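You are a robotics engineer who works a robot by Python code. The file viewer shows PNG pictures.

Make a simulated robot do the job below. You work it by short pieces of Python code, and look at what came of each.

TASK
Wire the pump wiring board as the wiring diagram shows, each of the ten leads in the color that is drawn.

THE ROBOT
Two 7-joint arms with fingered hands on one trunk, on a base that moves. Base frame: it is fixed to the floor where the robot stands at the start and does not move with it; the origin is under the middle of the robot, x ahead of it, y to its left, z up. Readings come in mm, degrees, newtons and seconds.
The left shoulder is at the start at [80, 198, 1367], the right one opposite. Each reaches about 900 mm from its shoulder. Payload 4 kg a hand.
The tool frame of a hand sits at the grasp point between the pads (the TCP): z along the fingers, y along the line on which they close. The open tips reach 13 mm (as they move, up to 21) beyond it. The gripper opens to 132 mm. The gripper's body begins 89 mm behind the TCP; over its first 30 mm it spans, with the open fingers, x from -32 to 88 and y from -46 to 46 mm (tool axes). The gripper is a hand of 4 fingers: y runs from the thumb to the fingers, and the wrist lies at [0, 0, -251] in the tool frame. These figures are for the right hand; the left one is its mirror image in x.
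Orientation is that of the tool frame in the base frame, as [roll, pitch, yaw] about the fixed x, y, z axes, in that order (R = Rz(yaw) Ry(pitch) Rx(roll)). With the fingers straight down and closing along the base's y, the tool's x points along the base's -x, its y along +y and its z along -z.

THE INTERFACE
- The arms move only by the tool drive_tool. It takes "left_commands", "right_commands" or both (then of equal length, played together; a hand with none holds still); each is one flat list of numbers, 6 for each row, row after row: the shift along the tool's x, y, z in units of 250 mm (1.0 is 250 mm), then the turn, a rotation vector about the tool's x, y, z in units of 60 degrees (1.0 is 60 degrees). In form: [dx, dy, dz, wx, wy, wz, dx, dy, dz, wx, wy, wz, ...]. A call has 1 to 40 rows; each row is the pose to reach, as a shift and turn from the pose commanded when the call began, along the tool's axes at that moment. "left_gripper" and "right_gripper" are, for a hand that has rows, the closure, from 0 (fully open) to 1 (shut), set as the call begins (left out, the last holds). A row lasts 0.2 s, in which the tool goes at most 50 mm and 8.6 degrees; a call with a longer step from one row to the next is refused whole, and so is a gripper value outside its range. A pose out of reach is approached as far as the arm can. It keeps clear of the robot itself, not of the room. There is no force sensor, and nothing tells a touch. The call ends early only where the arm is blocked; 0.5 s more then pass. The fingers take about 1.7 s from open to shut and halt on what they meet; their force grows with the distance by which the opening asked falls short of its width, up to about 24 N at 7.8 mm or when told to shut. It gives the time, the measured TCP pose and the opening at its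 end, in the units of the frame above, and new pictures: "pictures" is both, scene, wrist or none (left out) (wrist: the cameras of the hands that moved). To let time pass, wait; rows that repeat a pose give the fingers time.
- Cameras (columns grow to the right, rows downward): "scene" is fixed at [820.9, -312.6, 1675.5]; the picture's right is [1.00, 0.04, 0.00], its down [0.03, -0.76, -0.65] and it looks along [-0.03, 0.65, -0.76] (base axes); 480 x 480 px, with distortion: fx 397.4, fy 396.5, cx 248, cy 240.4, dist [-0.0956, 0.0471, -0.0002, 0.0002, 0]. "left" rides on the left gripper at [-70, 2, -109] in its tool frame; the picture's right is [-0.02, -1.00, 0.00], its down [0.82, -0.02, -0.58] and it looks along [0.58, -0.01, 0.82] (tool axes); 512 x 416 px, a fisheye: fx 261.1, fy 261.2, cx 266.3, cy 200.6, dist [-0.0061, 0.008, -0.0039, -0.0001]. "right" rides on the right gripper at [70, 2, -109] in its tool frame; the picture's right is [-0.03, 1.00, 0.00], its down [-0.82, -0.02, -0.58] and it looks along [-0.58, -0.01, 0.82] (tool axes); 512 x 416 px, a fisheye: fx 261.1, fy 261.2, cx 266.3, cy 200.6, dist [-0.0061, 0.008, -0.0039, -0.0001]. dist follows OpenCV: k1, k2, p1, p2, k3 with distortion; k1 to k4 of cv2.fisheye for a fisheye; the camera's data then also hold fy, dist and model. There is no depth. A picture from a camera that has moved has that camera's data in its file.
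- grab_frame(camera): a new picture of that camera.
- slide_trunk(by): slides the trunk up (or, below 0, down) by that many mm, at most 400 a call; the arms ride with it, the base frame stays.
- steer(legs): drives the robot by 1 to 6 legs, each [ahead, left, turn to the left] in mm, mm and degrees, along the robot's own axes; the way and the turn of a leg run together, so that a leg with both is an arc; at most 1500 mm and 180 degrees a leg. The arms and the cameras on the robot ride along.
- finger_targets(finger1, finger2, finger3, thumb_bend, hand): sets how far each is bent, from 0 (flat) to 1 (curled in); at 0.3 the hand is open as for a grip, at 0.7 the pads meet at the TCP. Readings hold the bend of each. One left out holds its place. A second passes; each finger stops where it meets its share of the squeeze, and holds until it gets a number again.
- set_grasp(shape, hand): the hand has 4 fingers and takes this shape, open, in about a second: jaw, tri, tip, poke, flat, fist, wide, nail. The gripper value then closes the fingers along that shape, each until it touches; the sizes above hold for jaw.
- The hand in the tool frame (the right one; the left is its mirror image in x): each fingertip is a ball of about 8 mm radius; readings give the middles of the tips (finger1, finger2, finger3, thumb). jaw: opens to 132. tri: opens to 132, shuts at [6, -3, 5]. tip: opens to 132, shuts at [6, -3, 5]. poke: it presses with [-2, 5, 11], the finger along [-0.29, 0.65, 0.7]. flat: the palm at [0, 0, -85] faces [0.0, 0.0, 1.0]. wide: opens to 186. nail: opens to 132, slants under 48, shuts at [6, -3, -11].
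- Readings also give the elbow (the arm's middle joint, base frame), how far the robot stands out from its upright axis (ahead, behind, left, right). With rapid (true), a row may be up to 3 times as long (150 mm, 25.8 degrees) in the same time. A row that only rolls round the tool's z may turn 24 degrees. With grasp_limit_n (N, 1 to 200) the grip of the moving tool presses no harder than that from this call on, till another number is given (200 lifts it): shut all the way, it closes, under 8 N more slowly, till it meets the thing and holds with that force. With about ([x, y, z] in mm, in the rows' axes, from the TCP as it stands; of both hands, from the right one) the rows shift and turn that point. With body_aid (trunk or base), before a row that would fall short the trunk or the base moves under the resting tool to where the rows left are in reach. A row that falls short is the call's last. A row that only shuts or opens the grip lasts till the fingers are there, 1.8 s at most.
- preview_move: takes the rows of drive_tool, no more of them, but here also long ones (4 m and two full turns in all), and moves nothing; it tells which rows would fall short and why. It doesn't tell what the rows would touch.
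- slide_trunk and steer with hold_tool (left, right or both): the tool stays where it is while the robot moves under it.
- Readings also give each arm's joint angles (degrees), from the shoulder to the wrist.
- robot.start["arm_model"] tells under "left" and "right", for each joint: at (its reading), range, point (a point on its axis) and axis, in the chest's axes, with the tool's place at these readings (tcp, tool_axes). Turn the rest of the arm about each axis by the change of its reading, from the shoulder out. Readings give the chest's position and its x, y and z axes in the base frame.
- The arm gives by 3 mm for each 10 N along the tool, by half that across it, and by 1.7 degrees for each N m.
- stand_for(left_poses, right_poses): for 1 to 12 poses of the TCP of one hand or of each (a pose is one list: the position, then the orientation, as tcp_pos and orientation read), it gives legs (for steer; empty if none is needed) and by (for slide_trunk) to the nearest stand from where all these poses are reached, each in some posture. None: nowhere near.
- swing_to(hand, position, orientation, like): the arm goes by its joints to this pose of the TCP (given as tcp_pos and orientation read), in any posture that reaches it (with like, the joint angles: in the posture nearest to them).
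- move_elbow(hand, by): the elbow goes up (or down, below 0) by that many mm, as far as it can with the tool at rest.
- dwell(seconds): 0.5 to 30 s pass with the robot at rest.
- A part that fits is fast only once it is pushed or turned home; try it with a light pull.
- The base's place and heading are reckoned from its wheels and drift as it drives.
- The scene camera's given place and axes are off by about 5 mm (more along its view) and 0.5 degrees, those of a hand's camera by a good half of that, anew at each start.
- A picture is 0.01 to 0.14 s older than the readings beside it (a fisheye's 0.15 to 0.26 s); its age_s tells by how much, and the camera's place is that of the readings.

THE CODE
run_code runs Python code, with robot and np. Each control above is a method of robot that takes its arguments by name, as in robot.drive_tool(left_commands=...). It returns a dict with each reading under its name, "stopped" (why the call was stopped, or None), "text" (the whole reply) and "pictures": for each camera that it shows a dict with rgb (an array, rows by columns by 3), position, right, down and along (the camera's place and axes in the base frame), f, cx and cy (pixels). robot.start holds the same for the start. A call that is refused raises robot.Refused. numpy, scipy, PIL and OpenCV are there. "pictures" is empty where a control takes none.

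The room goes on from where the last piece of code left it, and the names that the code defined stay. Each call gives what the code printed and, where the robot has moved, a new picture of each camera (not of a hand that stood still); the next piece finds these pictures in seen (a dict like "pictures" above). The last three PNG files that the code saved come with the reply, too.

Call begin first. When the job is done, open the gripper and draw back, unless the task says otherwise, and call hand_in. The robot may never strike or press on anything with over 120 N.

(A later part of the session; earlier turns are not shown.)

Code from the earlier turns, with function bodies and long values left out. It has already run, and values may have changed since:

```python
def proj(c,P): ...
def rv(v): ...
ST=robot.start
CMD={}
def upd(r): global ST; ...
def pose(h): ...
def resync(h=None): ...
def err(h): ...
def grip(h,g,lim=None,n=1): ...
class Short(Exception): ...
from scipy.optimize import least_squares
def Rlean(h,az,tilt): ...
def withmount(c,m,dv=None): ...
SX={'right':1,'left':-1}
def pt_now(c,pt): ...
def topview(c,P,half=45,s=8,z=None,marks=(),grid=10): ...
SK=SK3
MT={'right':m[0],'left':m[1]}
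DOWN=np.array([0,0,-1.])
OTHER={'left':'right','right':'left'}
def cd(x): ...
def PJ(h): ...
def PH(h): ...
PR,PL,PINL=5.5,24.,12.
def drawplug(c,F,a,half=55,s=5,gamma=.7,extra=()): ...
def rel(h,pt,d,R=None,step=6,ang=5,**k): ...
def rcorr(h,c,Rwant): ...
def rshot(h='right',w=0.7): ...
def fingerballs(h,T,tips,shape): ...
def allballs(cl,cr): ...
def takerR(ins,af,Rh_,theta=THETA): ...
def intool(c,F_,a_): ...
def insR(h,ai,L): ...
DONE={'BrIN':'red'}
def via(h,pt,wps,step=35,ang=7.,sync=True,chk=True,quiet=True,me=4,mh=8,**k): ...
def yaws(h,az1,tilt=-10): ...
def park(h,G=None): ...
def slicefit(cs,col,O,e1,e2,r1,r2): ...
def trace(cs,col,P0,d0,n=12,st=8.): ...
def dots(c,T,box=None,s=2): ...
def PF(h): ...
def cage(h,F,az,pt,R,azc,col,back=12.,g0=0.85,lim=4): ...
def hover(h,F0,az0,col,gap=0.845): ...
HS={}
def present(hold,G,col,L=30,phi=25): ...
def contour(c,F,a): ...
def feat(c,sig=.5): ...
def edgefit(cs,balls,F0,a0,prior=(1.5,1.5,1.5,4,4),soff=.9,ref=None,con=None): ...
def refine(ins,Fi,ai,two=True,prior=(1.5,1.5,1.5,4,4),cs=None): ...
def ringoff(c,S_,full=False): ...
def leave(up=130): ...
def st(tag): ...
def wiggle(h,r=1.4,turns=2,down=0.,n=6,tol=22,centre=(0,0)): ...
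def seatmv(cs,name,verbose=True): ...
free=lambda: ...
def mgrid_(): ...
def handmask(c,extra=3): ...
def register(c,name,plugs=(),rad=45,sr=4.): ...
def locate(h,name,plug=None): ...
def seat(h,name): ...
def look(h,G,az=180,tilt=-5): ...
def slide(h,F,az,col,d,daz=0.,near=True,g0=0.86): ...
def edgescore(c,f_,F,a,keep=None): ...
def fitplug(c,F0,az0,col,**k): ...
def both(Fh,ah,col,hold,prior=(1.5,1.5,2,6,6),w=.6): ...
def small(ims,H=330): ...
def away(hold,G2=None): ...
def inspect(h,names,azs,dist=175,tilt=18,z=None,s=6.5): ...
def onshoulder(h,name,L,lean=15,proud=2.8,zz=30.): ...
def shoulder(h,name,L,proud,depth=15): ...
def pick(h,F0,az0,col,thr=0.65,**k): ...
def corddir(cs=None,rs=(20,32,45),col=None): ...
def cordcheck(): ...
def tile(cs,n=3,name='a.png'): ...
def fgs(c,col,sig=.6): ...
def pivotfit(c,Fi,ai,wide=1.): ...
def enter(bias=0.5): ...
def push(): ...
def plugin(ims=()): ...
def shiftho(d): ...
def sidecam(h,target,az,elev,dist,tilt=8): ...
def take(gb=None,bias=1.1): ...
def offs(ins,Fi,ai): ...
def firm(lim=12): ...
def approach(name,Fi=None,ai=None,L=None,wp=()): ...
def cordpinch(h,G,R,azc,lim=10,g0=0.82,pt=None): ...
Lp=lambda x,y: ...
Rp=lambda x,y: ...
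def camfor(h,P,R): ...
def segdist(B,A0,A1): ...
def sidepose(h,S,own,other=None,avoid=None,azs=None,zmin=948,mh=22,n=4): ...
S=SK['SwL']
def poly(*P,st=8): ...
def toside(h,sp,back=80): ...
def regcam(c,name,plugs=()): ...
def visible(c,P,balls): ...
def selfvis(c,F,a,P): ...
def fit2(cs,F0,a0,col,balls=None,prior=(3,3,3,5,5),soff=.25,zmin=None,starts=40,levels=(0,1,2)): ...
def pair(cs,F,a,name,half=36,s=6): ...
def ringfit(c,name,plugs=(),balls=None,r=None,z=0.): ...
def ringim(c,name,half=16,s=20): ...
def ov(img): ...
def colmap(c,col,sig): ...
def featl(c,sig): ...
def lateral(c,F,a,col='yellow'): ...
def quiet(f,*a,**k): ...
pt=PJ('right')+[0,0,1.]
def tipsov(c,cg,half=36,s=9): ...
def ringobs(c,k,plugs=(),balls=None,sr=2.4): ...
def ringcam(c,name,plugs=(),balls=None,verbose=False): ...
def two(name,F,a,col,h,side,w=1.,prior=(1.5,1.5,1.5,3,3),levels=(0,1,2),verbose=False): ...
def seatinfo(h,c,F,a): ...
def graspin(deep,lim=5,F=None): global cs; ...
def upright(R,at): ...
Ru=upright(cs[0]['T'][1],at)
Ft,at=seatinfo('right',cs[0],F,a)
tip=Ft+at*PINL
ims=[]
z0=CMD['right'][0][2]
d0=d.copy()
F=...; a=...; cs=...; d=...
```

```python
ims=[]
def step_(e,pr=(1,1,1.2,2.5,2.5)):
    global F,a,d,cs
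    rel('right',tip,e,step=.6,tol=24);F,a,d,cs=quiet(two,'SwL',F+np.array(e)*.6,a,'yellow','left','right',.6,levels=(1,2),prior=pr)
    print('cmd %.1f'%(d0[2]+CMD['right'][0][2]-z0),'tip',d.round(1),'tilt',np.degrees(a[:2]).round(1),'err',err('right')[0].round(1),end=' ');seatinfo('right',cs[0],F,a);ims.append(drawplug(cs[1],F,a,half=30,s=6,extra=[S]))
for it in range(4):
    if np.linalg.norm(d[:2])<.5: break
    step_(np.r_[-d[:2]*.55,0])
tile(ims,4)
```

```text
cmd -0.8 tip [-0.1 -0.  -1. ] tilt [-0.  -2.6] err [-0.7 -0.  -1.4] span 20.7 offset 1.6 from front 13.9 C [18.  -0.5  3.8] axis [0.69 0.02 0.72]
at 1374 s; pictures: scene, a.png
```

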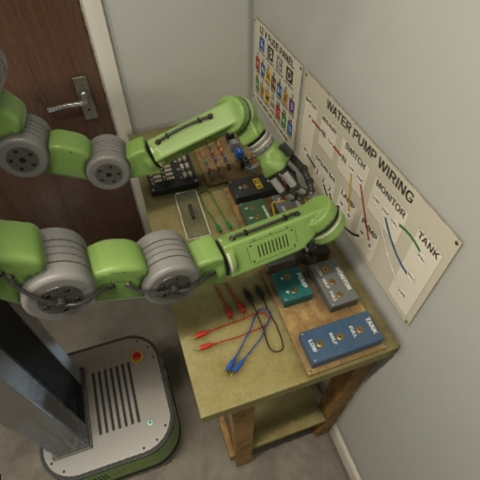

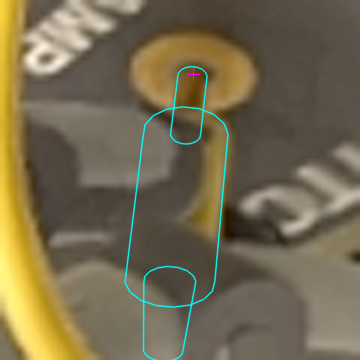

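```python
ims=[]
for it in range(8):
    step_(np.r_[-d[:2]*.4,-1.3])
    if np.linalg.norm(d[:2])>1.9 or a[2]>-cd(6): break
tile(ims,4)
```

```text
cmd -2.1 tip [ 0.  -0.  -1.8] tilt [-0.  -2.1] err [-0.6  0.  -0.1] span 20.7 offset 1.5 from front 13.9 C [18.  -0.5  3.8] axis [0.69 0.02 0.73]
cmd -3.4 tip [-0.   0.  -1.8] tilt [-0.2 -1.9] err [-0.6  0.   1.1] span 20.7 offset 1.3 from front 13.9 C [18.  -0.5  3.8] axis [0.68 0.03 0.73]
cmd -4.7 tip [ 0.2 -0.3 -2.7] tilt [-0.1 -1.4] err [-0.4 -2.   0.9] span 20.7 offset 1.2 from front 13.6 C [18.  -0.5  3.8] axis [0.68 0.03 0.73]
cmd -6.0 tip [ 0.  -0.1 -3.2] tilt [-0.1 -1.4] err [-1.1 -1.9  1.6] span 20.7 offset 1.3 from front 13.6 C [18.  -0.5  3.8] axis [0.68 0.03 0.73]
cmd -7.3 tip [ 0.2  0.3 -3.4] tilt [ 1.2 -1.3] err [-1.7 -0.2  2.5] span 20.7 offset 1.5 from front 13.3 C [18.  -0.5  3.8] axis [0.67 0.01 0.74]
cmd -8.6 tip [ 0.4  0.7 -5. ] tilt [1.2 0.1] err [-1.9 -1.3  1.6] span 20.7 offset 1.4 from front 13.3 C [18.  -0.5  3.8] axis [0.65 0.02 0.76]
cmd -9.9 tip [ 0.3  0.5 -5.5] tilt [1.6 0.4] err [-0.9 -1.7  2.3] span 20.7 offset 1.5 from front 13.2 C [18.  -0.5  3.8] axis [0.65 0.02 0.76]
cmd -11.2 tip [ 0.4  0.7 -6.1] tilt [1.4 0.7] err [-0.5 -1.1  3.1] span 20.8 offset 1.7 from front 12.3 C [18.7 -0.5  4.4] axis [0.65 0.02 0.76]
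at 1389 s; pictures: scene, right, a.png
```

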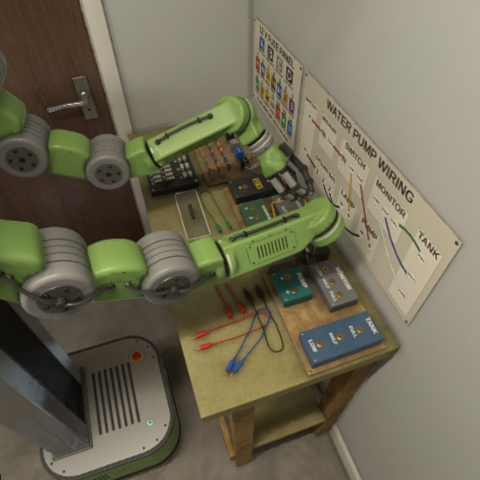

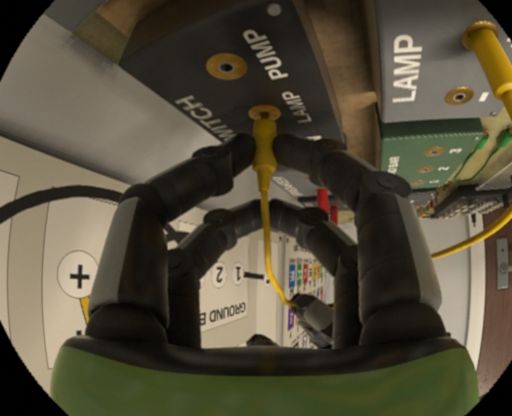

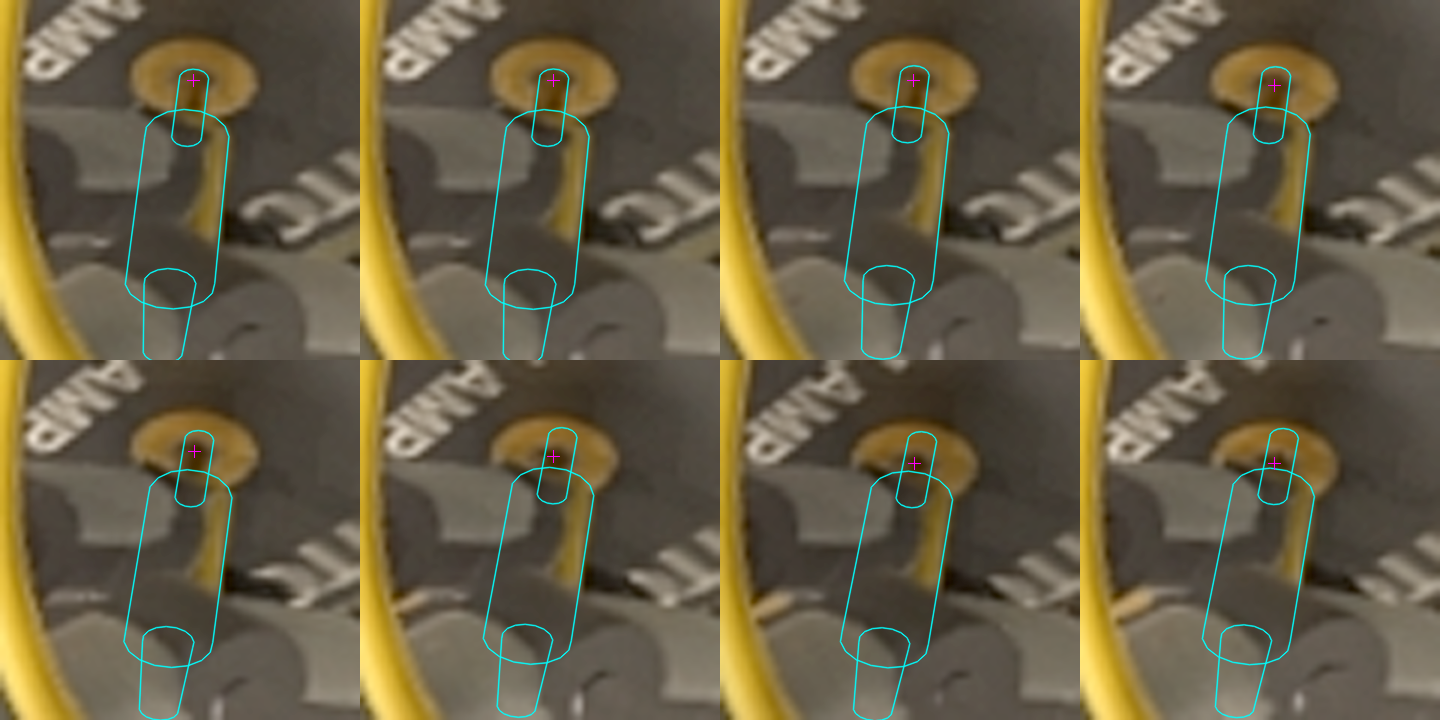

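```python
ims=[]
for it in range(8):
    zb=d[2];step_(np.r_[a[:2]*6,-2.0],(.7,.7,1.2,2,2))
    if a[2]>-cd(7) or d[2]<-12.3 or seatinfo is None: break
    Ft_,at_=intool(cs[0],F,a)
    if (Ft_-PJ('right'))@at_<10: break
tile(ims+[drawplug(cs[0],F,a,half=45,s=4)],4)
```

```text
cmd -13.2 tip [ 0.8  1.1 -6.5] tilt [1.7 1.4] err [ 0.1 -0.8  4. ] span 20.8 offset 1.5 from front 12.3 C [18.7 -0.5  4.4] axis [0.64 0.02 0.77]
cmd -15.2 tip [ 0.7  1.4 -7.2] tilt [1.  1.8] err [-0.1  0.1  6.2] span 20.8 offset 1.7 from front 12.0 C [18.7 -0.5  4.4] axis [0.63 0.04 0.77]
cmd -17.2 tip [ 0.7  1.4 -8.1] tilt [0.4 2. ] err [-0.6 -0.6  7.5] span 20.8 offset 1.6 from front 11.8 C [18.7 -0.5  4.4] axis [0.63 0.05 0.77]
cmd -19.2 tip [  1.    2.7 -11.6] tilt [0.9 3.2] err [ 1.  -0.6  5.1] span 20.8 offset 1.1 from front 12.0 C [18.7 -0.5  4.4] axis [0.62 0.04 0.79]
cmd -21.2 tip [  1.    2.7 -12.3] tilt [1.1 3.2] err [-1.  -0.9  7.3] span 19.4 offset 0.3 from front 12.6 C [18.7  0.2  3.6] axis [0.61 0.04 0.79]
at 1401 s; pictures: scene, right, a.png
```

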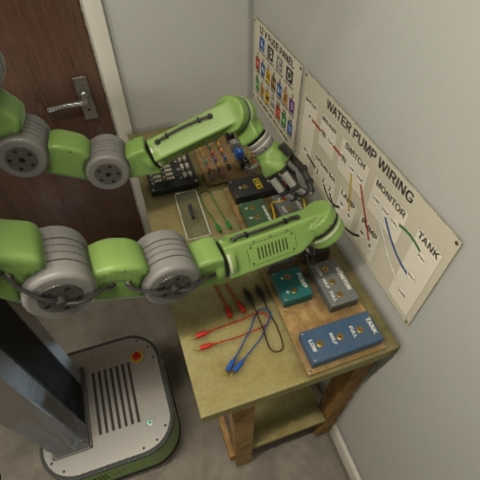

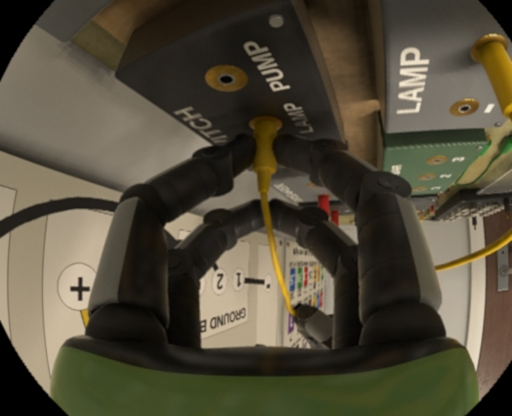

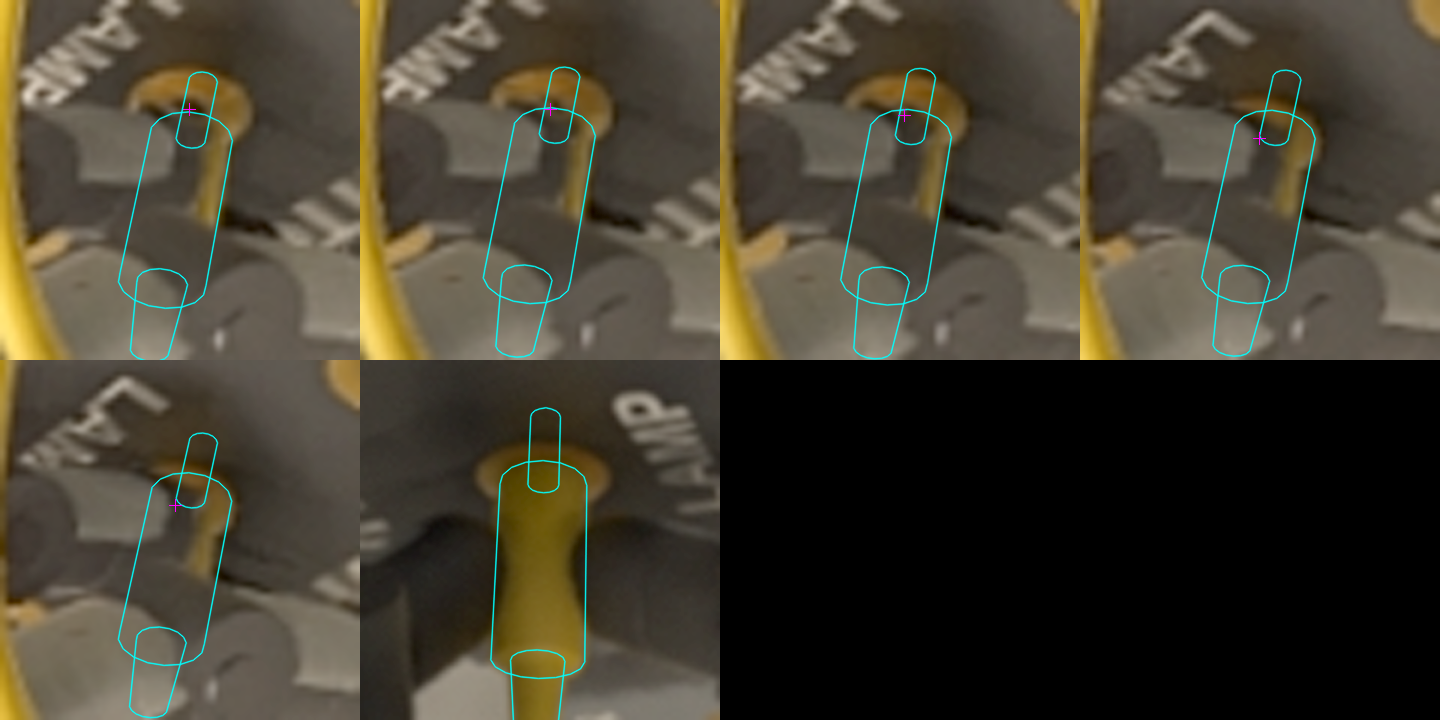

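```python
rel('right',tip,[0,0,-2],step=1,tol=24);e=err('right')[0];print(e)
rel('right',tip,[0,0,e[2]-1],step=2,tol=24);grip('right',0.84,lim=200);DONE['SwL']='yellow'
grip('left',0.75,lim=200);rel('right',pt,-CMD['right'][1][:,2]*32,step=8)
F,a,d,cs=two('SwL',S,DOWN,'yellow','left','right',1.,prior=(.6,.6,2,2,2));tile([drawplug(cs[0],S,DOWN,half=45,s=7),drawplug(cs[1],S,DOWN,half=36,s=8.5)],2)
```

```text
[-0.83 -0.85  9.05]
tip [ -0.05  -0.11 -11.49] tilt [ 0.  -0.6] [0.91 1.03] reg [-0.1  0.4  0.1] 7 [ 0.8 -1.1  0.4] 4
at 1408 s; pictures: scene, right, left, a.png
```

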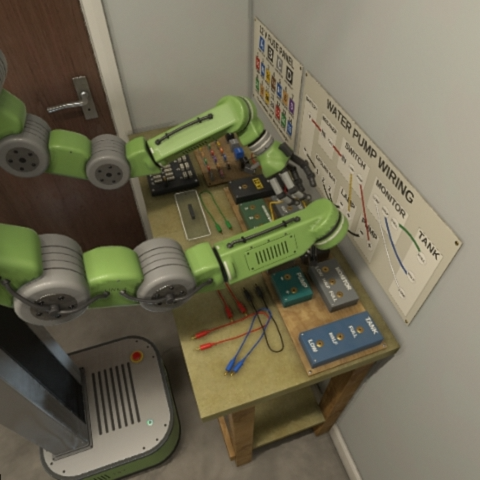

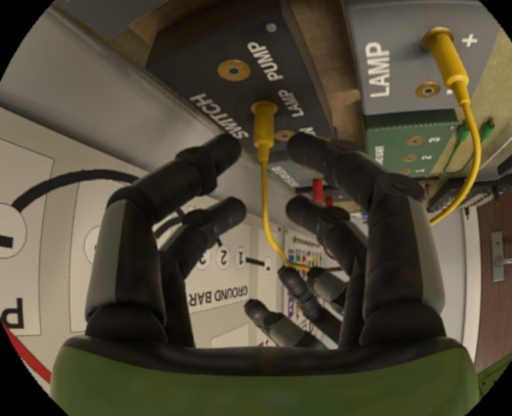

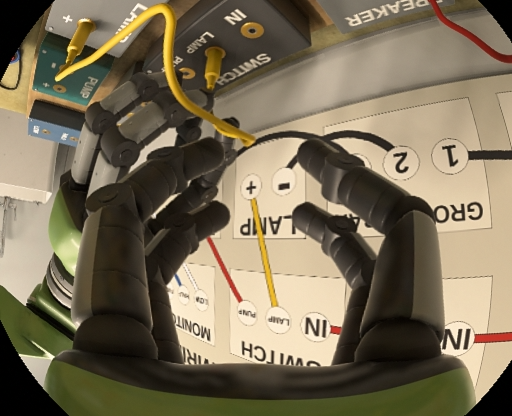

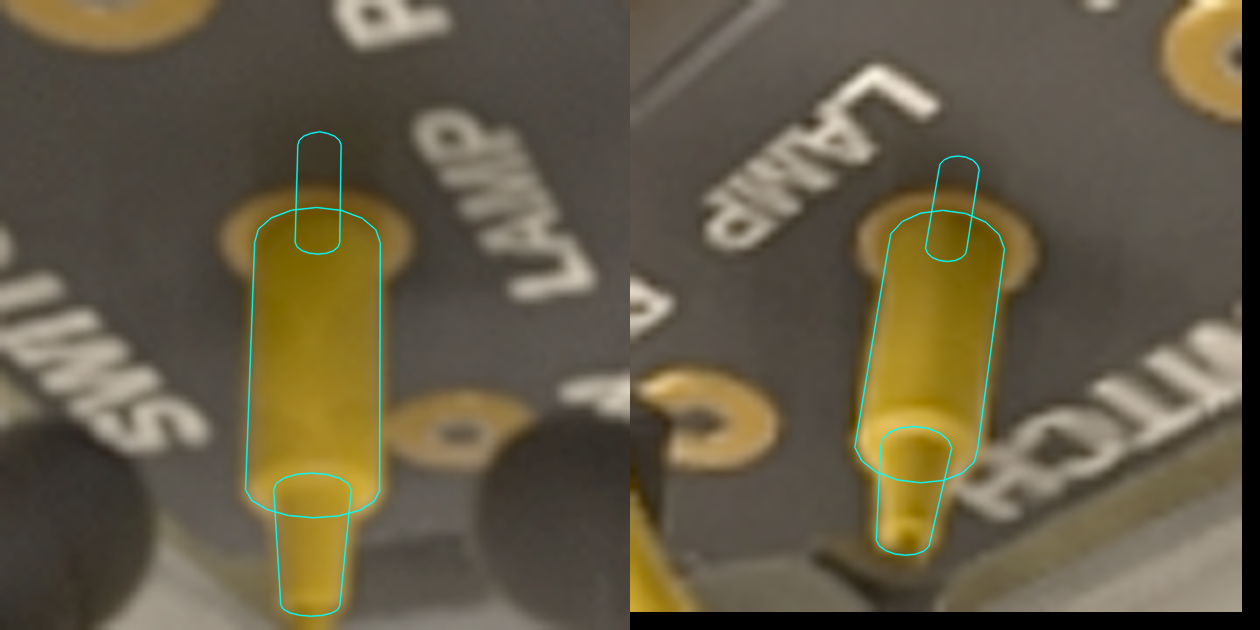

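```python
resync();rel('left',PJ('left'),-CMD['left'][1][:,2]*50+[0,0,25],step=10);rel('right',pt,-CMD['right'][1][:,2]*70+[0,0,20],step=12)
park('left');c=look('right',[130,190,1010],150)
c=ringcam(rshot('right'),'P+',verbose=True);tile([topview(c,[140,210],170,4)])
```

```text
no rings right
at 1421 s; pictures: scene, right, left, a.png
```

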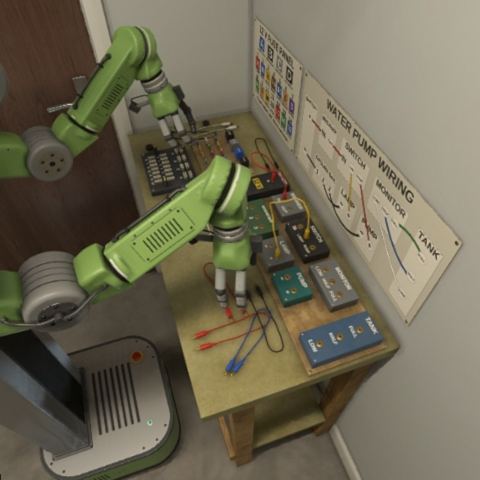

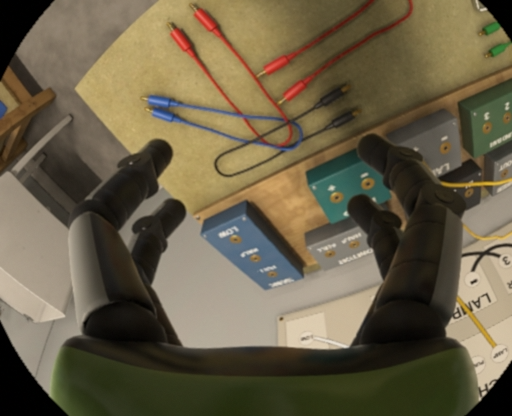

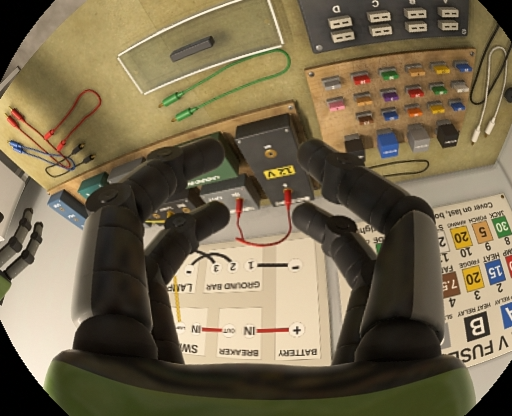

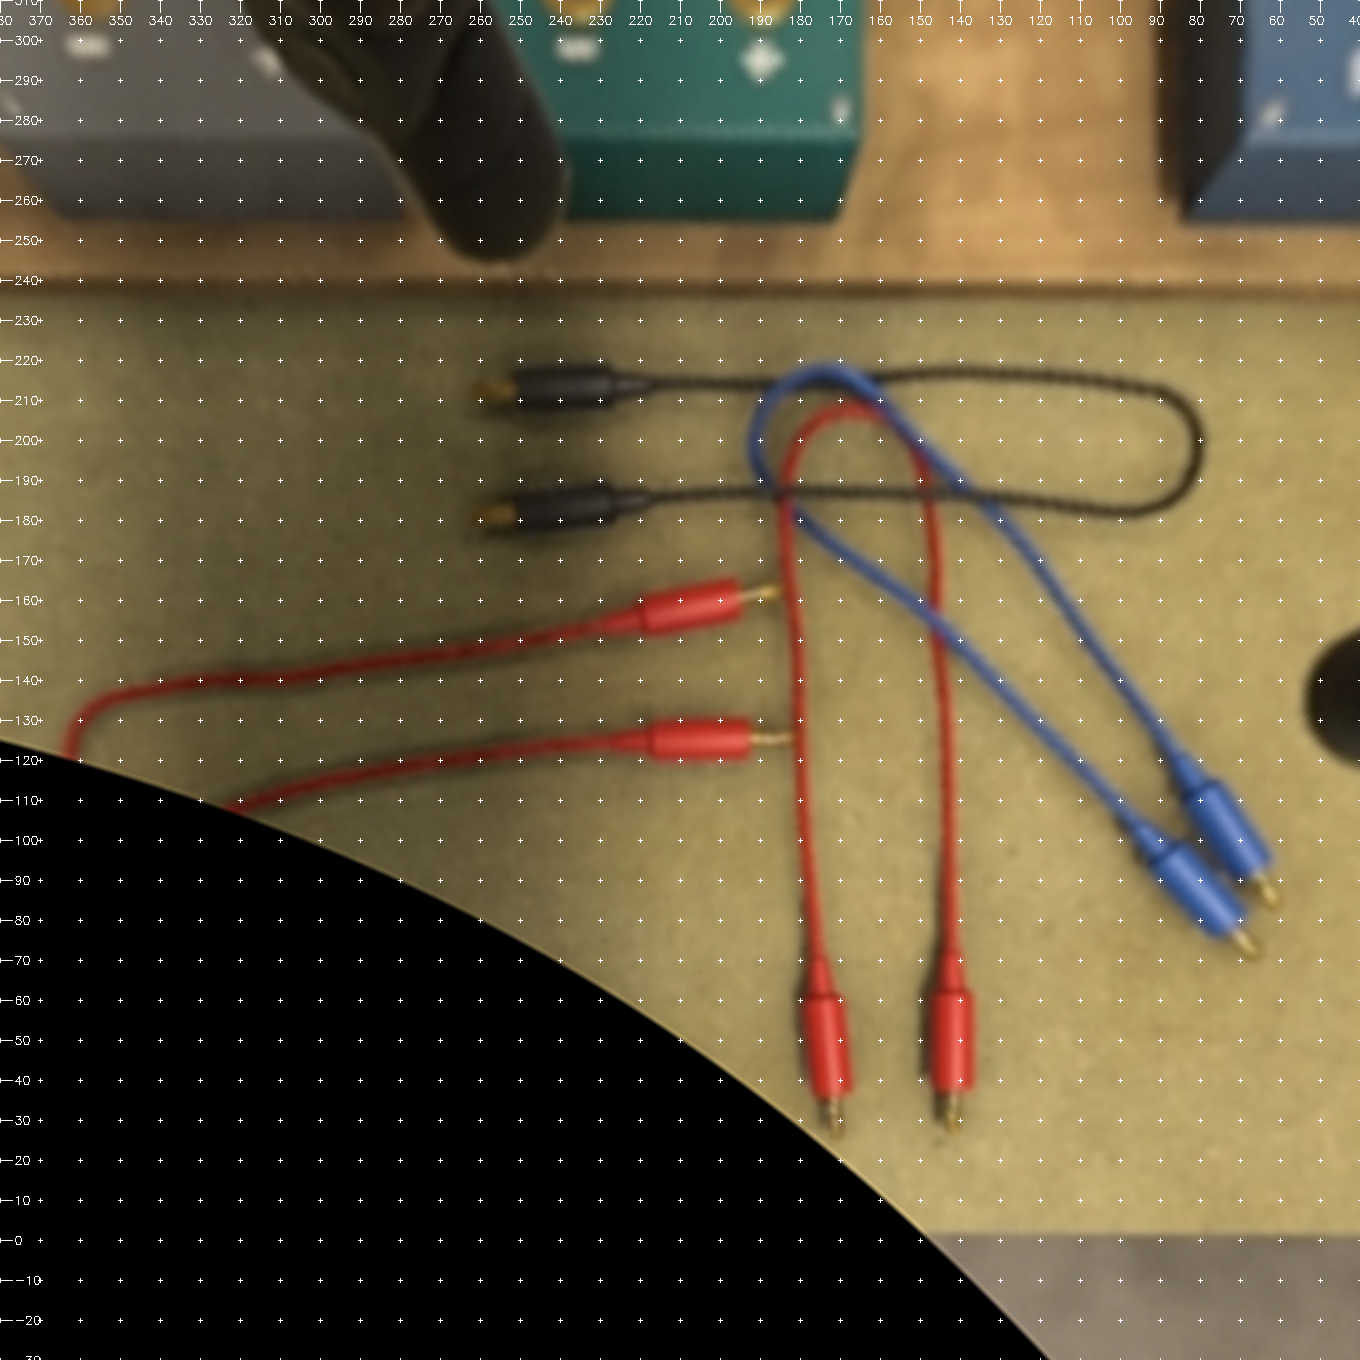

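```python
F,az,sc=fitplug(c,np.array([125,193.]),-90,'red');print(F,az,sc)
for k in('P+','P-','TLOW','THALF','MHALF'): print(k,ringobs(c,k,sr=3.),proj(c,SK[k]))
F1,az1=slide('right',F,az,'red',[-26,30],0)
c=look('right',[130,230,985],90);tile([topview(c,[140,260],110,5)])
```

```text
[125.35 193.58 857.35] -88.82778326978374 0.9020983619901548
P+ (array([336.26, 197.07]), np.float64(7.236549234977147), np.float64(1.0)) [336.62 196.91]
P- (array([367.32, 183.43]), np.float64(7.04251819315297), np.float64(1.0)) [367.6  183.18]
TLOW (array([235.18, 239.  ]), np.float64(6.943771017283217), np.float64(1.0)) [235.52 238.86]
THALF (array([254.94, 258.05]), np.float64(6.662787814858413), np.float64(1.0)) [255.21 257.8 ]
MHALF (array([353.83, 244.14]), np.float64(4.912566767023354), np.float64(1.0)) [354.02 243.95]
cage [ 0.06 -0.73  2.44] [[18.3, 8.8, 5.3], [-17.9, 5.9, 5.0], [-17.5, -6.6, 5.2], [18.6, -5.5, 4.6]]
at 1440 s; pictures: scene, right, a.png
```

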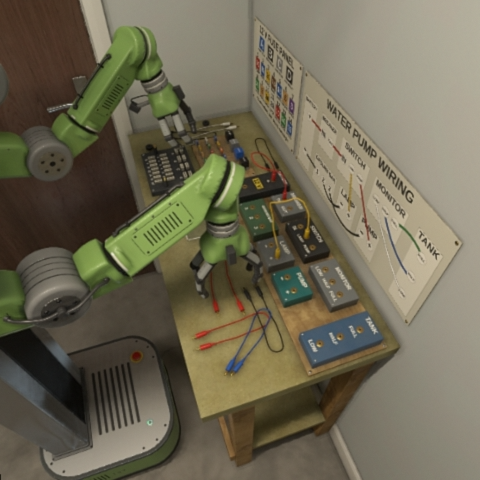

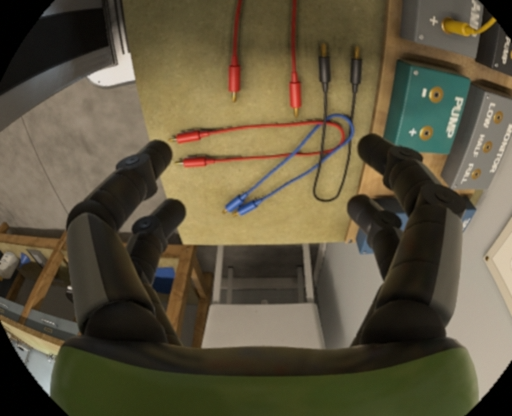

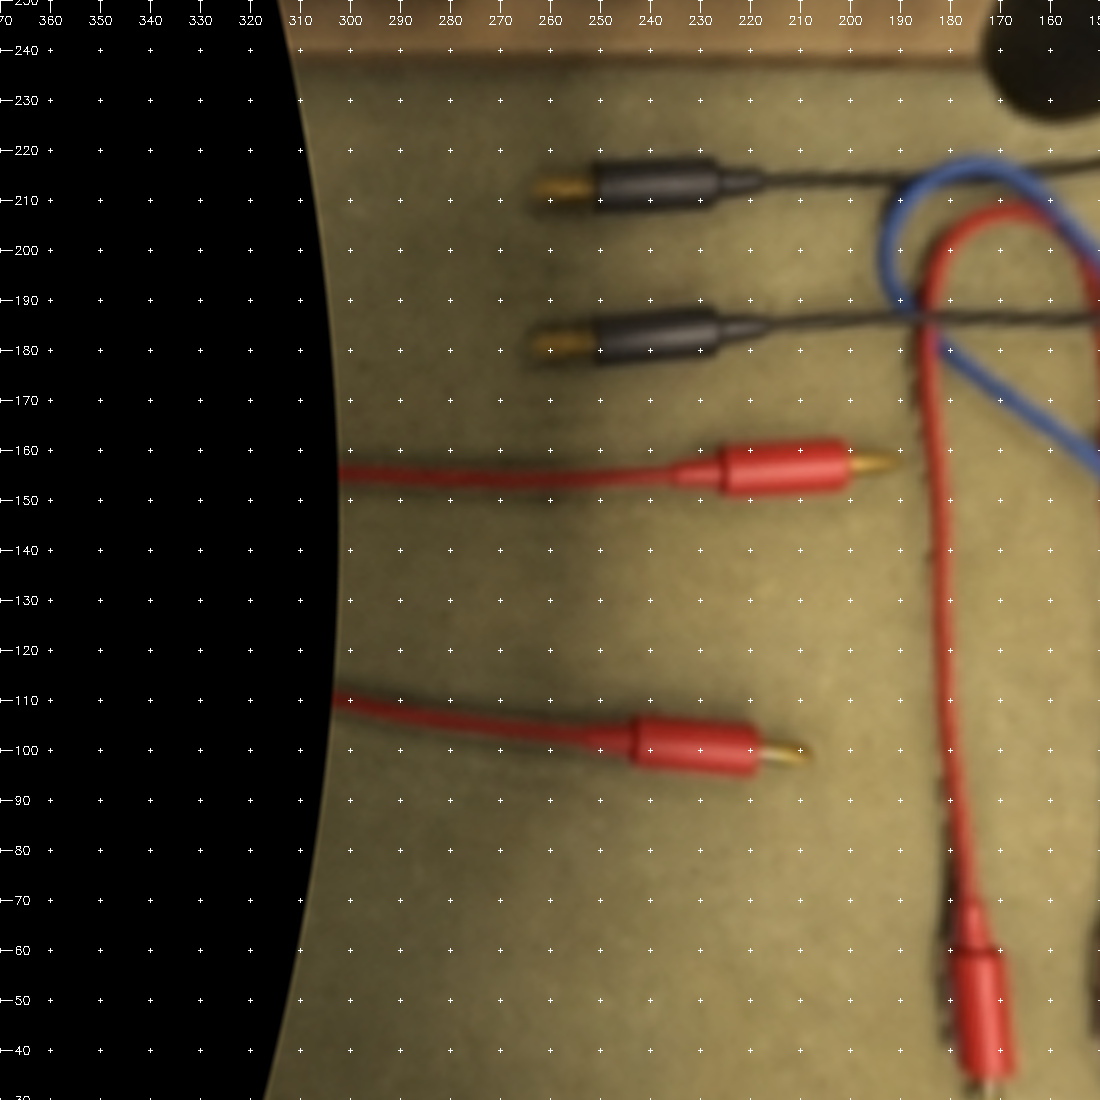

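```python
ims=pick('right',[100,218.5],-94,'red',back=6.5);tile(ims,2)
ims+=present('right',[168,400,973],'red');tile(small(ims),4);cordcheck()
```

```text
plug [100.8  220.1  857.35] -95.3 0.87
above [1.55 0.27 0.65] down [ 0.3   0.8  -0.57]
span 22.5 -> 22.2
held [0.72 0.93] [ 9.61 -1.14 -6.65] [-0.98 -0.03 -0.21]
cord [0.58 0.69 0.43] in taker [ 0.48 -0.29 -0.83] q 0.51 room 17.7
at 1464 s; pictures: scene, right, left, a.png
```

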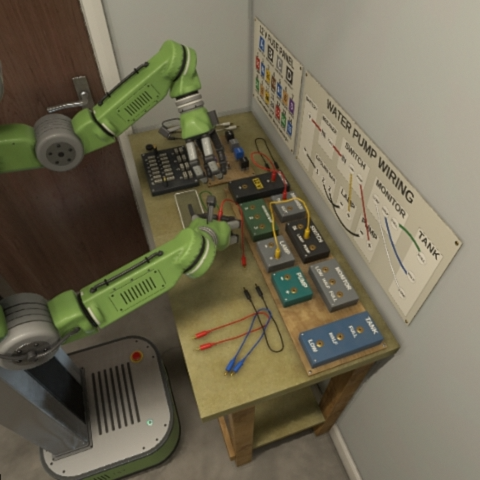

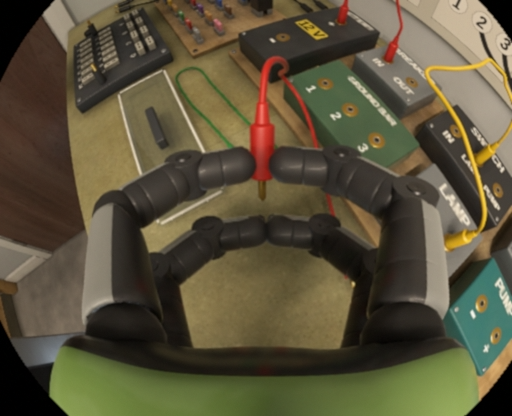

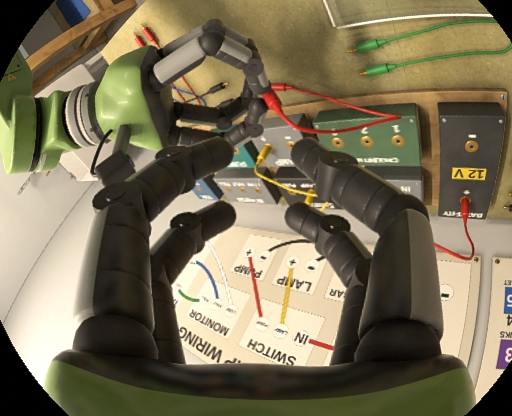

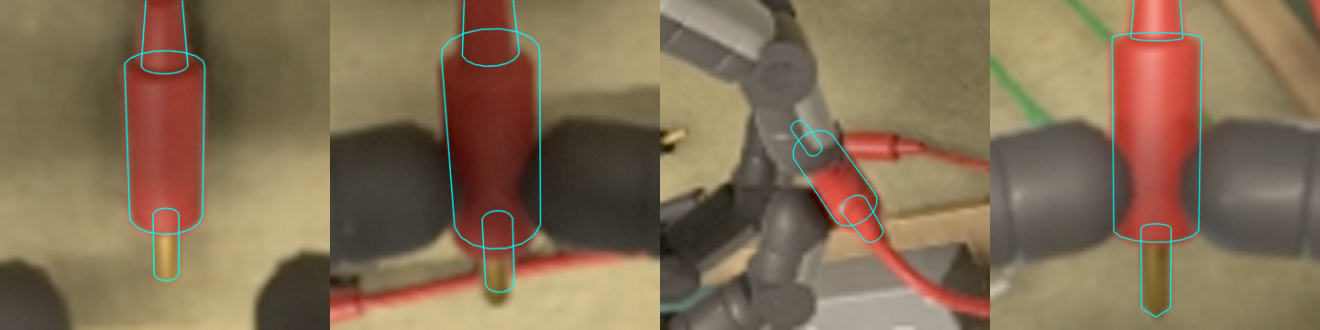

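```python
def ringcam(c,name=None,plugs=(),balls=None,verbose=False,far=340):
    "camera pose from all free rings in view; the named socket counts most"
    S=SK[name] if name else c['T'][0];obs={}
    for k in SK:
        if k in DONE and k!=name or np.linalg.norm(SK[k]-c['position'])>far: continue
        v=SK[k]-c['position']
        if v@c['along']<.3*np.linalg.norm(v) or -v[2]<.16*np.linalg.norm(v): continue
        o=ringobs(c,k,plugs,balls,3.2)
        if o is not None and o[1]>4.: obs[k]=o
    if not obs: print('no rings',c['hand']);c['reg']=(np.zeros(3),0);return c
    X=np.array([SK[k] for k in obs]);U=np.array([o[0] for o in obs.values()]);W=np.array([o[2]/(.12 if k==name else .25 if np.linalg.norm(SK[k]-S)<85 or not name else .5) for k,o in obs.items()])
    f=lambda d:np.r_[((proj(withmount(c,MT[c['hand']],d),X)-U)*W[:,None]).ravel(),d[:3]/1.0,d[3:]/.2]
    s=least_squares(f,np.zeros(6),loss='cauchy',f_scale=1.5,x_scale=[1,1,1,.2,.2,.2]);s2=least_squares(f,least_squares(f,np.zeros(6),loss='soft_l1').x,loss='cauchy',f_scale=1.5)
    s=s if s.cost<s2.cost else s2;c2=withmount(c,MT[c['hand']],s.x);c2['reg']=(s.x[:3],len(obs));res=proj(c2,X)-U
    if verbose: print(c['hand'],s.x,{k:(r_.round(1).tolist(),round(float(o[1]),1)) for (k,o),r_ in zip(obs.items(),res)})
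    return c2
def shots(w=.6,name=None,plugs=(),verbose=False):
    cl=rshot('left',w);cr=rshot('right',.5);B=allballs(cl,cr);B[:,3]+=1.
    return {k['hand']:ringcam(k,name,plugs,B,verbose) for k in(cl,cr)},B
cs,B=shots(verbose=True,plugs=[(HS['Ff'],HS['af'])])
Ff,af,sc,off=fit2([cs['right'],cs['left']],HS['Ff'],HS['af'],'red',B,(2,2,2,4,4),soff=.35);print(Ff-HS['Ff'],af,sc,off,intool(cs['right'],Ff,af))
tile([drawplug(cs[k],Ff,af,half=45,s=6) for k in cs],2)
```

```text
left [ 0.02 -0.25 -0.42 -0.06  0.03  0.  ] {'B-': ([-0.1, -0.0], 7.0), 'G1': ([-0.0, -0.1], 6.8), 'G2': ([0.0, 0.1], 6.8), 'G3': ([0.0, 0.0], 6.9)}
right [ 1.56  1.71  1.28  0.1  -0.04  0.06] {'B-': ([-0.2, 0.1], 5.3), 'BrOUT': ([0.1, 0.1], 5.0), 'SwIN': ([-3.7, 6.5], 5.8), 'SwP': ([0.0, 0.1], 6.3), 'G1': ([-0.0, -0.2], 5.7), 'G2': ([0.1, -0.0], 6.0), 'G3': ([0.0, -0.0], 6.3), 'P-': ([-0.0, -0.1], 7.8)}
[1.93 1.68 0.66] [-0.36 -0.6  -0.71] [0.92 1.03] [-0.02 -0.03] (array([ 9.13, -0.71, -6.08]), array([-0.98, -0.02, -0.17]))
at 1465 s; pictures: scene, a.png
```

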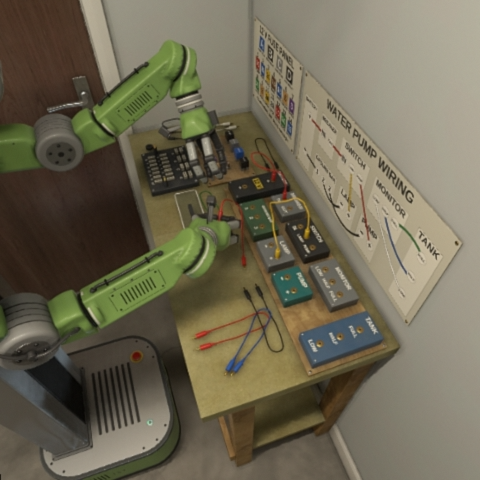

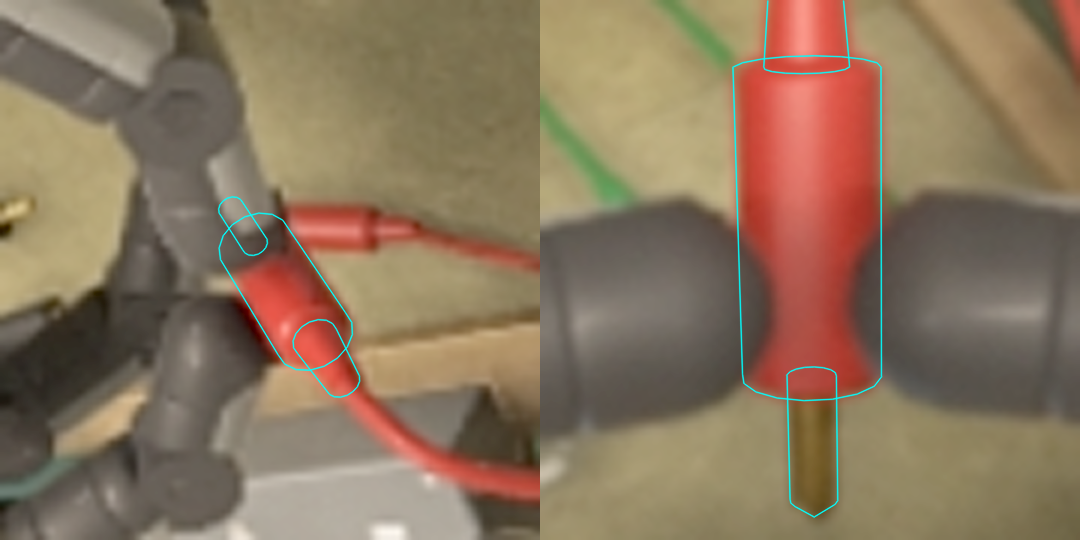

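```python
def seatinfo(h,c,F,a,say=True):
    Ft,at=intool(c,F,a);t=np.array(ST[h+'_fingertips']);C=PJ(h);ex=np.cross([0,1.,0],at)*SX[h];ex/=np.linalg.norm(ex)
    if say: print('span %.1f'%(t[0][1]-t[3][1]),'offset %.1f'%((Ft-C)@ex),'from front %.1f'%((Ft-C)@at),'axis',at.round(2))
    return Ft,at
def held(by,Ft,at,col,prior=(1,1,1,2.5,2.5),w=.6,levels=(0,1,2),name=None):
    "measure a plug that hand `by` holds at about Ft,at (tool frame)"
    P,R=pose(by);cs,B=shots(w,name,[(P+R@Ft,R@at)]);P,R=cs[by]['T']
    F,a,sc,off=fit2([cs[by],cs[OTHER[by]]],P+R@Ft,R@at,col,B,prior,soff=.3 if min(k['reg'][1] for k in cs.values())>2 else .9,levels=levels,zmin=None if name is None else SK[name][2]+.5);return cs,F,a,sc
def take(gb=None,deep=.2):
    hold,ins,col=HS['hold'],HS['ins'],HS['col'];resync()
    cs,Ff,af,sc=held(hold,HS['Fh'],HS['ah'],col,(1.5,1.5,1.5,3,3));Fh,ah=intool(cs[hold],Ff,af)
    gb=gb or float(np.clip((Fh-PH(hold))@ah+10.3,17.3,19.5));pt=PJ(ins)+np.array([SX[ins]*deep,0,0])
    Rt2=takerR(ins,af,cs[hold]['T'][1]);Gt=Ff-af*gb-cs[ins]['reg'][0]
    via(ins,pt,[(Gt-Rt2[:,2]*70,Rt2),(Gt-Rt2[:,2]*24,Rt2)],step=14,mh=0)
    cs,Ff,af,sc=held(hold,Fh,ah,col);Fh2,ah2=intool(cs[hold],Ff,af)
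    if np.linalg.norm(Fh2-Fh)>3.5 or ah2@ah<cd(9):
        print('plug moved in holder',Fh2,ah2,sc);HS.update(cs=cs,Ff=Ff,af=af,Fh=Fh2,ah=ah2);tile([drawplug(cs[k],Ff,af) for k in(ins,hold)]);raise Short()
    Fh,ah=Fh2,ah2;e=Ff-af*gb-pt_now(cs[ins],pt)
    rel(ins,pt,e-Rt2[:,2]*9,rcorr(ins,cs[ins],Rt2),step=6);rel(ins,pt,Rt2[:,2]*8.5,step=3);ex=Rt2[:,0]*SX[ins];ex=ex-af*(ex@af);ex/=np.linalg.norm(ex)
    for it in range(5):
        cs,Ff,af,sc=held(hold,Fh,ah,col,(.6,.6,.6,2,2),levels=(1,2));e=Ff-af*gb-pt_now(cs[ins],pt);print('  off %.1f side %.1f along %.1f'%(e@ex,e@Rt2[:,1],e@af),sc,[k['reg'][1] for k in cs.values()])
        if abs(e@ex)<.55 and np.linalg.norm(e)<1.5 or it==4: break
        rel(ins,pt,e*.6,step=2)
    im0=drawplug(cs[ins],Ff,af,half=45,s=4,extra=[pt_now(cs[ins],pt)]);Ft2,at2=intool(cs[ins],Ff,af)
    if np.linalg.norm(e)>2.5: tile([im0]);raise Short()
    grip(ins,.9,lim=6);grip(ins,1.0,lim=6);grip(ins,1.0);grip(ins,1.0,lim=12,n=2);t=ST[ins+'_fingertips'];span=t[0][1]-t[3][1]
    if span<17.5: print('span',span);tile([im0]);raise Short()
    grip(hold,0.80,lim=200);rel(hold,PH(hold),-CMD[hold][1][:,2]*45+af*12,step=10);grip(ins,1.0,lim=24,n=3)
    cs,F,a,sc=held(ins,Ft2*[1,0,1],at2,col,(1.2,1.2,1.2,4,4));Fi,ai=seatinfo(ins,cs[ins],F,a);HS.update(Fi=Fi,ai=ai);print(sc)
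    ims=[im0]+[drawplug(cs[k],F,a,half=45,s=4) for k in(ins,hold)];t=ST[ins+'_fingertips']
    if t[0][1]-t[3][1]<17.5: tile(ims);raise Short()
    return ims
ims=take();tile(ims,3)
```

```text
off -0.9 side 0.1 along -0.8 [0.71 0.77] [2, 5]
  off -0.9 side -0.1 along -0.7 [0.71 0.8 ] [2, 5]
  off 0.1 side -0.2 along 0.3 [0.69 0.8 ] [2, 5]
span 18.0 offset 0.2 from front 18.5 axis [-0.37 -0.02  0.93]
[0.82 0.85]
at 1484 s; pictures: scene, right, left, a.png
```

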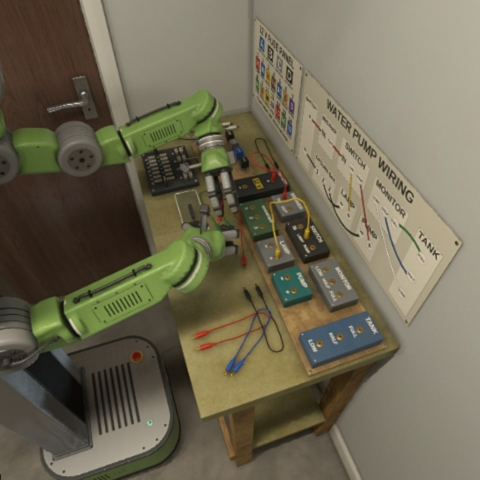

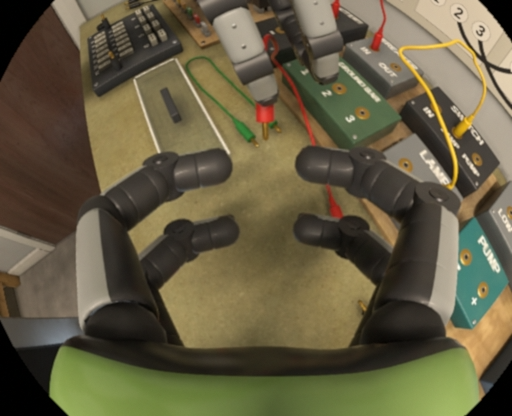

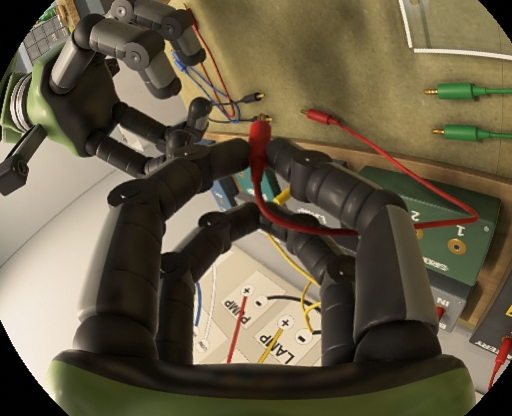

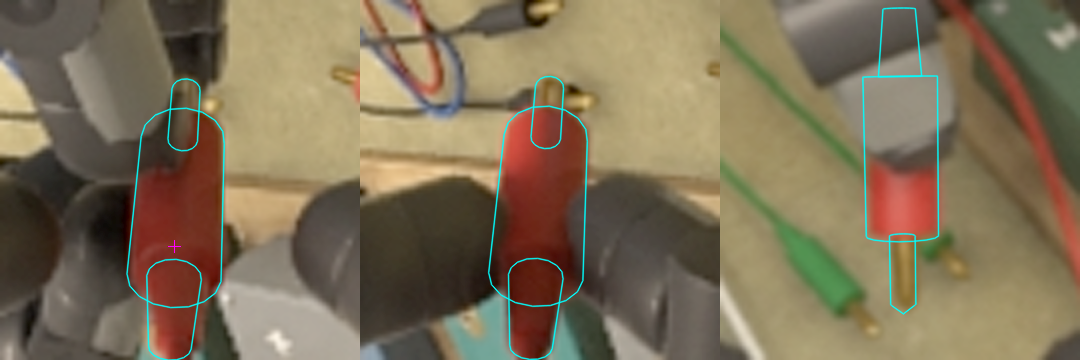

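```python
CORDS={'yellow':poly([283,300,925],[278,320,980],[300,345,1012],[350,375,1005],[378,345,975],[380,335,925])}
def avoidpts():
    return np.vstack(list(CORDS.values())+[poly(SK[k]+[0,0,30],SK[k]+[0,0,75]) for k in DONE])
def span(h): t=ST[h+'_fingertips'];return t[0][1]-t[3][1]
def carry(name,L=None,wp=(),z=16):
    ins=HS['ins'];Fi,ai=HS['Fi'],HS['ai'];L=SX[ins]*30 if L is None else L;S_=SK[name];tip=Fi+ai*PINL;Ri=insR(ins,ai,L)
    P0,R0=pose(ins);G0=P0+R0@tip;wp=list(wp) or [np.r_[(G0[:2]+S_[:2])/2,max(G0[2],985)]]
    via(ins,tip,[(np.array(w_,float),Ri) for w_ in wp]+[(S_+[0,0,60],Ri),(S_+[0,0,z],Ri)],step=15,ang=5,me=0);HS.update(name=name,Li=L)
    c=rshot(ins);P,R=c['T'];c=ringcam(c,name,[(P+R@Fi,R@ai)],fingerballs(ins,c['T'],c['tips'][ins],'jaw'));Fi2,ai2,sc,x=pivotfit(c,Fi,ai);P,R=c['T']
    print('hover',P+R@(Fi2+ai2*PINL)-S_,'fit',round(sc,2),x,'span',round(span(ins),1));HS.update(c=c,Fi=Fi2,ai=ai2)
    im=drawplug(c,P+R@Fi2,R@ai2,half=50,s=4.2,extra=[S_])
    if span(ins)<16: tile([im]);raise Short()
    return im
def slim(h):
    if ST[h+'_shape']!='jaw': upd(robot.set_grasp(shape='jaw',hand=h))
    grip(h,0.95,lim=200)
away('right',np.array([150,230,1030.]));slim('right')
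im=carry('BrOUT',wp=[[200,430,985],[320,445,985]]);tile([im])
res=sidepose('right',SK['BrOUT'],HS['c']['position'],avoid=avoidpts(),n=5)
```

```text
hover [-0.74  0.   15.43] fit 0.81 [ 1.38 -0.83  0.07  0.34 -0.08] span 19.8
q 254 az 250 el 30 D 230 tilt 60 yaw -35 hands 41 [ 420.  331. 1013.] [  -7.   11.   37.   56.   47.  -60. -110.]
q 264 az 260 el 24 D 260 tilt 60 yaw 0 hands 41 [ 364.  338. 1004.] [   3.   37.   19.   36.   91. -102. -143.]
q 264 az 240 el 30 D 230 tilt 60 yaw -35 hands 40 [ 399.  326. 1013.] [-11.   1.  43.  62.  31. -56. -93.]
q 264 az 250 el 37 D 230 tilt 47 yaw -35 hands 29 [ 423.  344. 1007.] [-10.  20.  37.  49.  41. -74. -96.]
q 266 az 260 el 18 D 260 tilt 60 yaw -18 hands 56 [400. 315. 978.] [   3.   28.   23.   42.   80.  -83. -141.]
at 1499 s; pictures: scene, right, left, a.png
```

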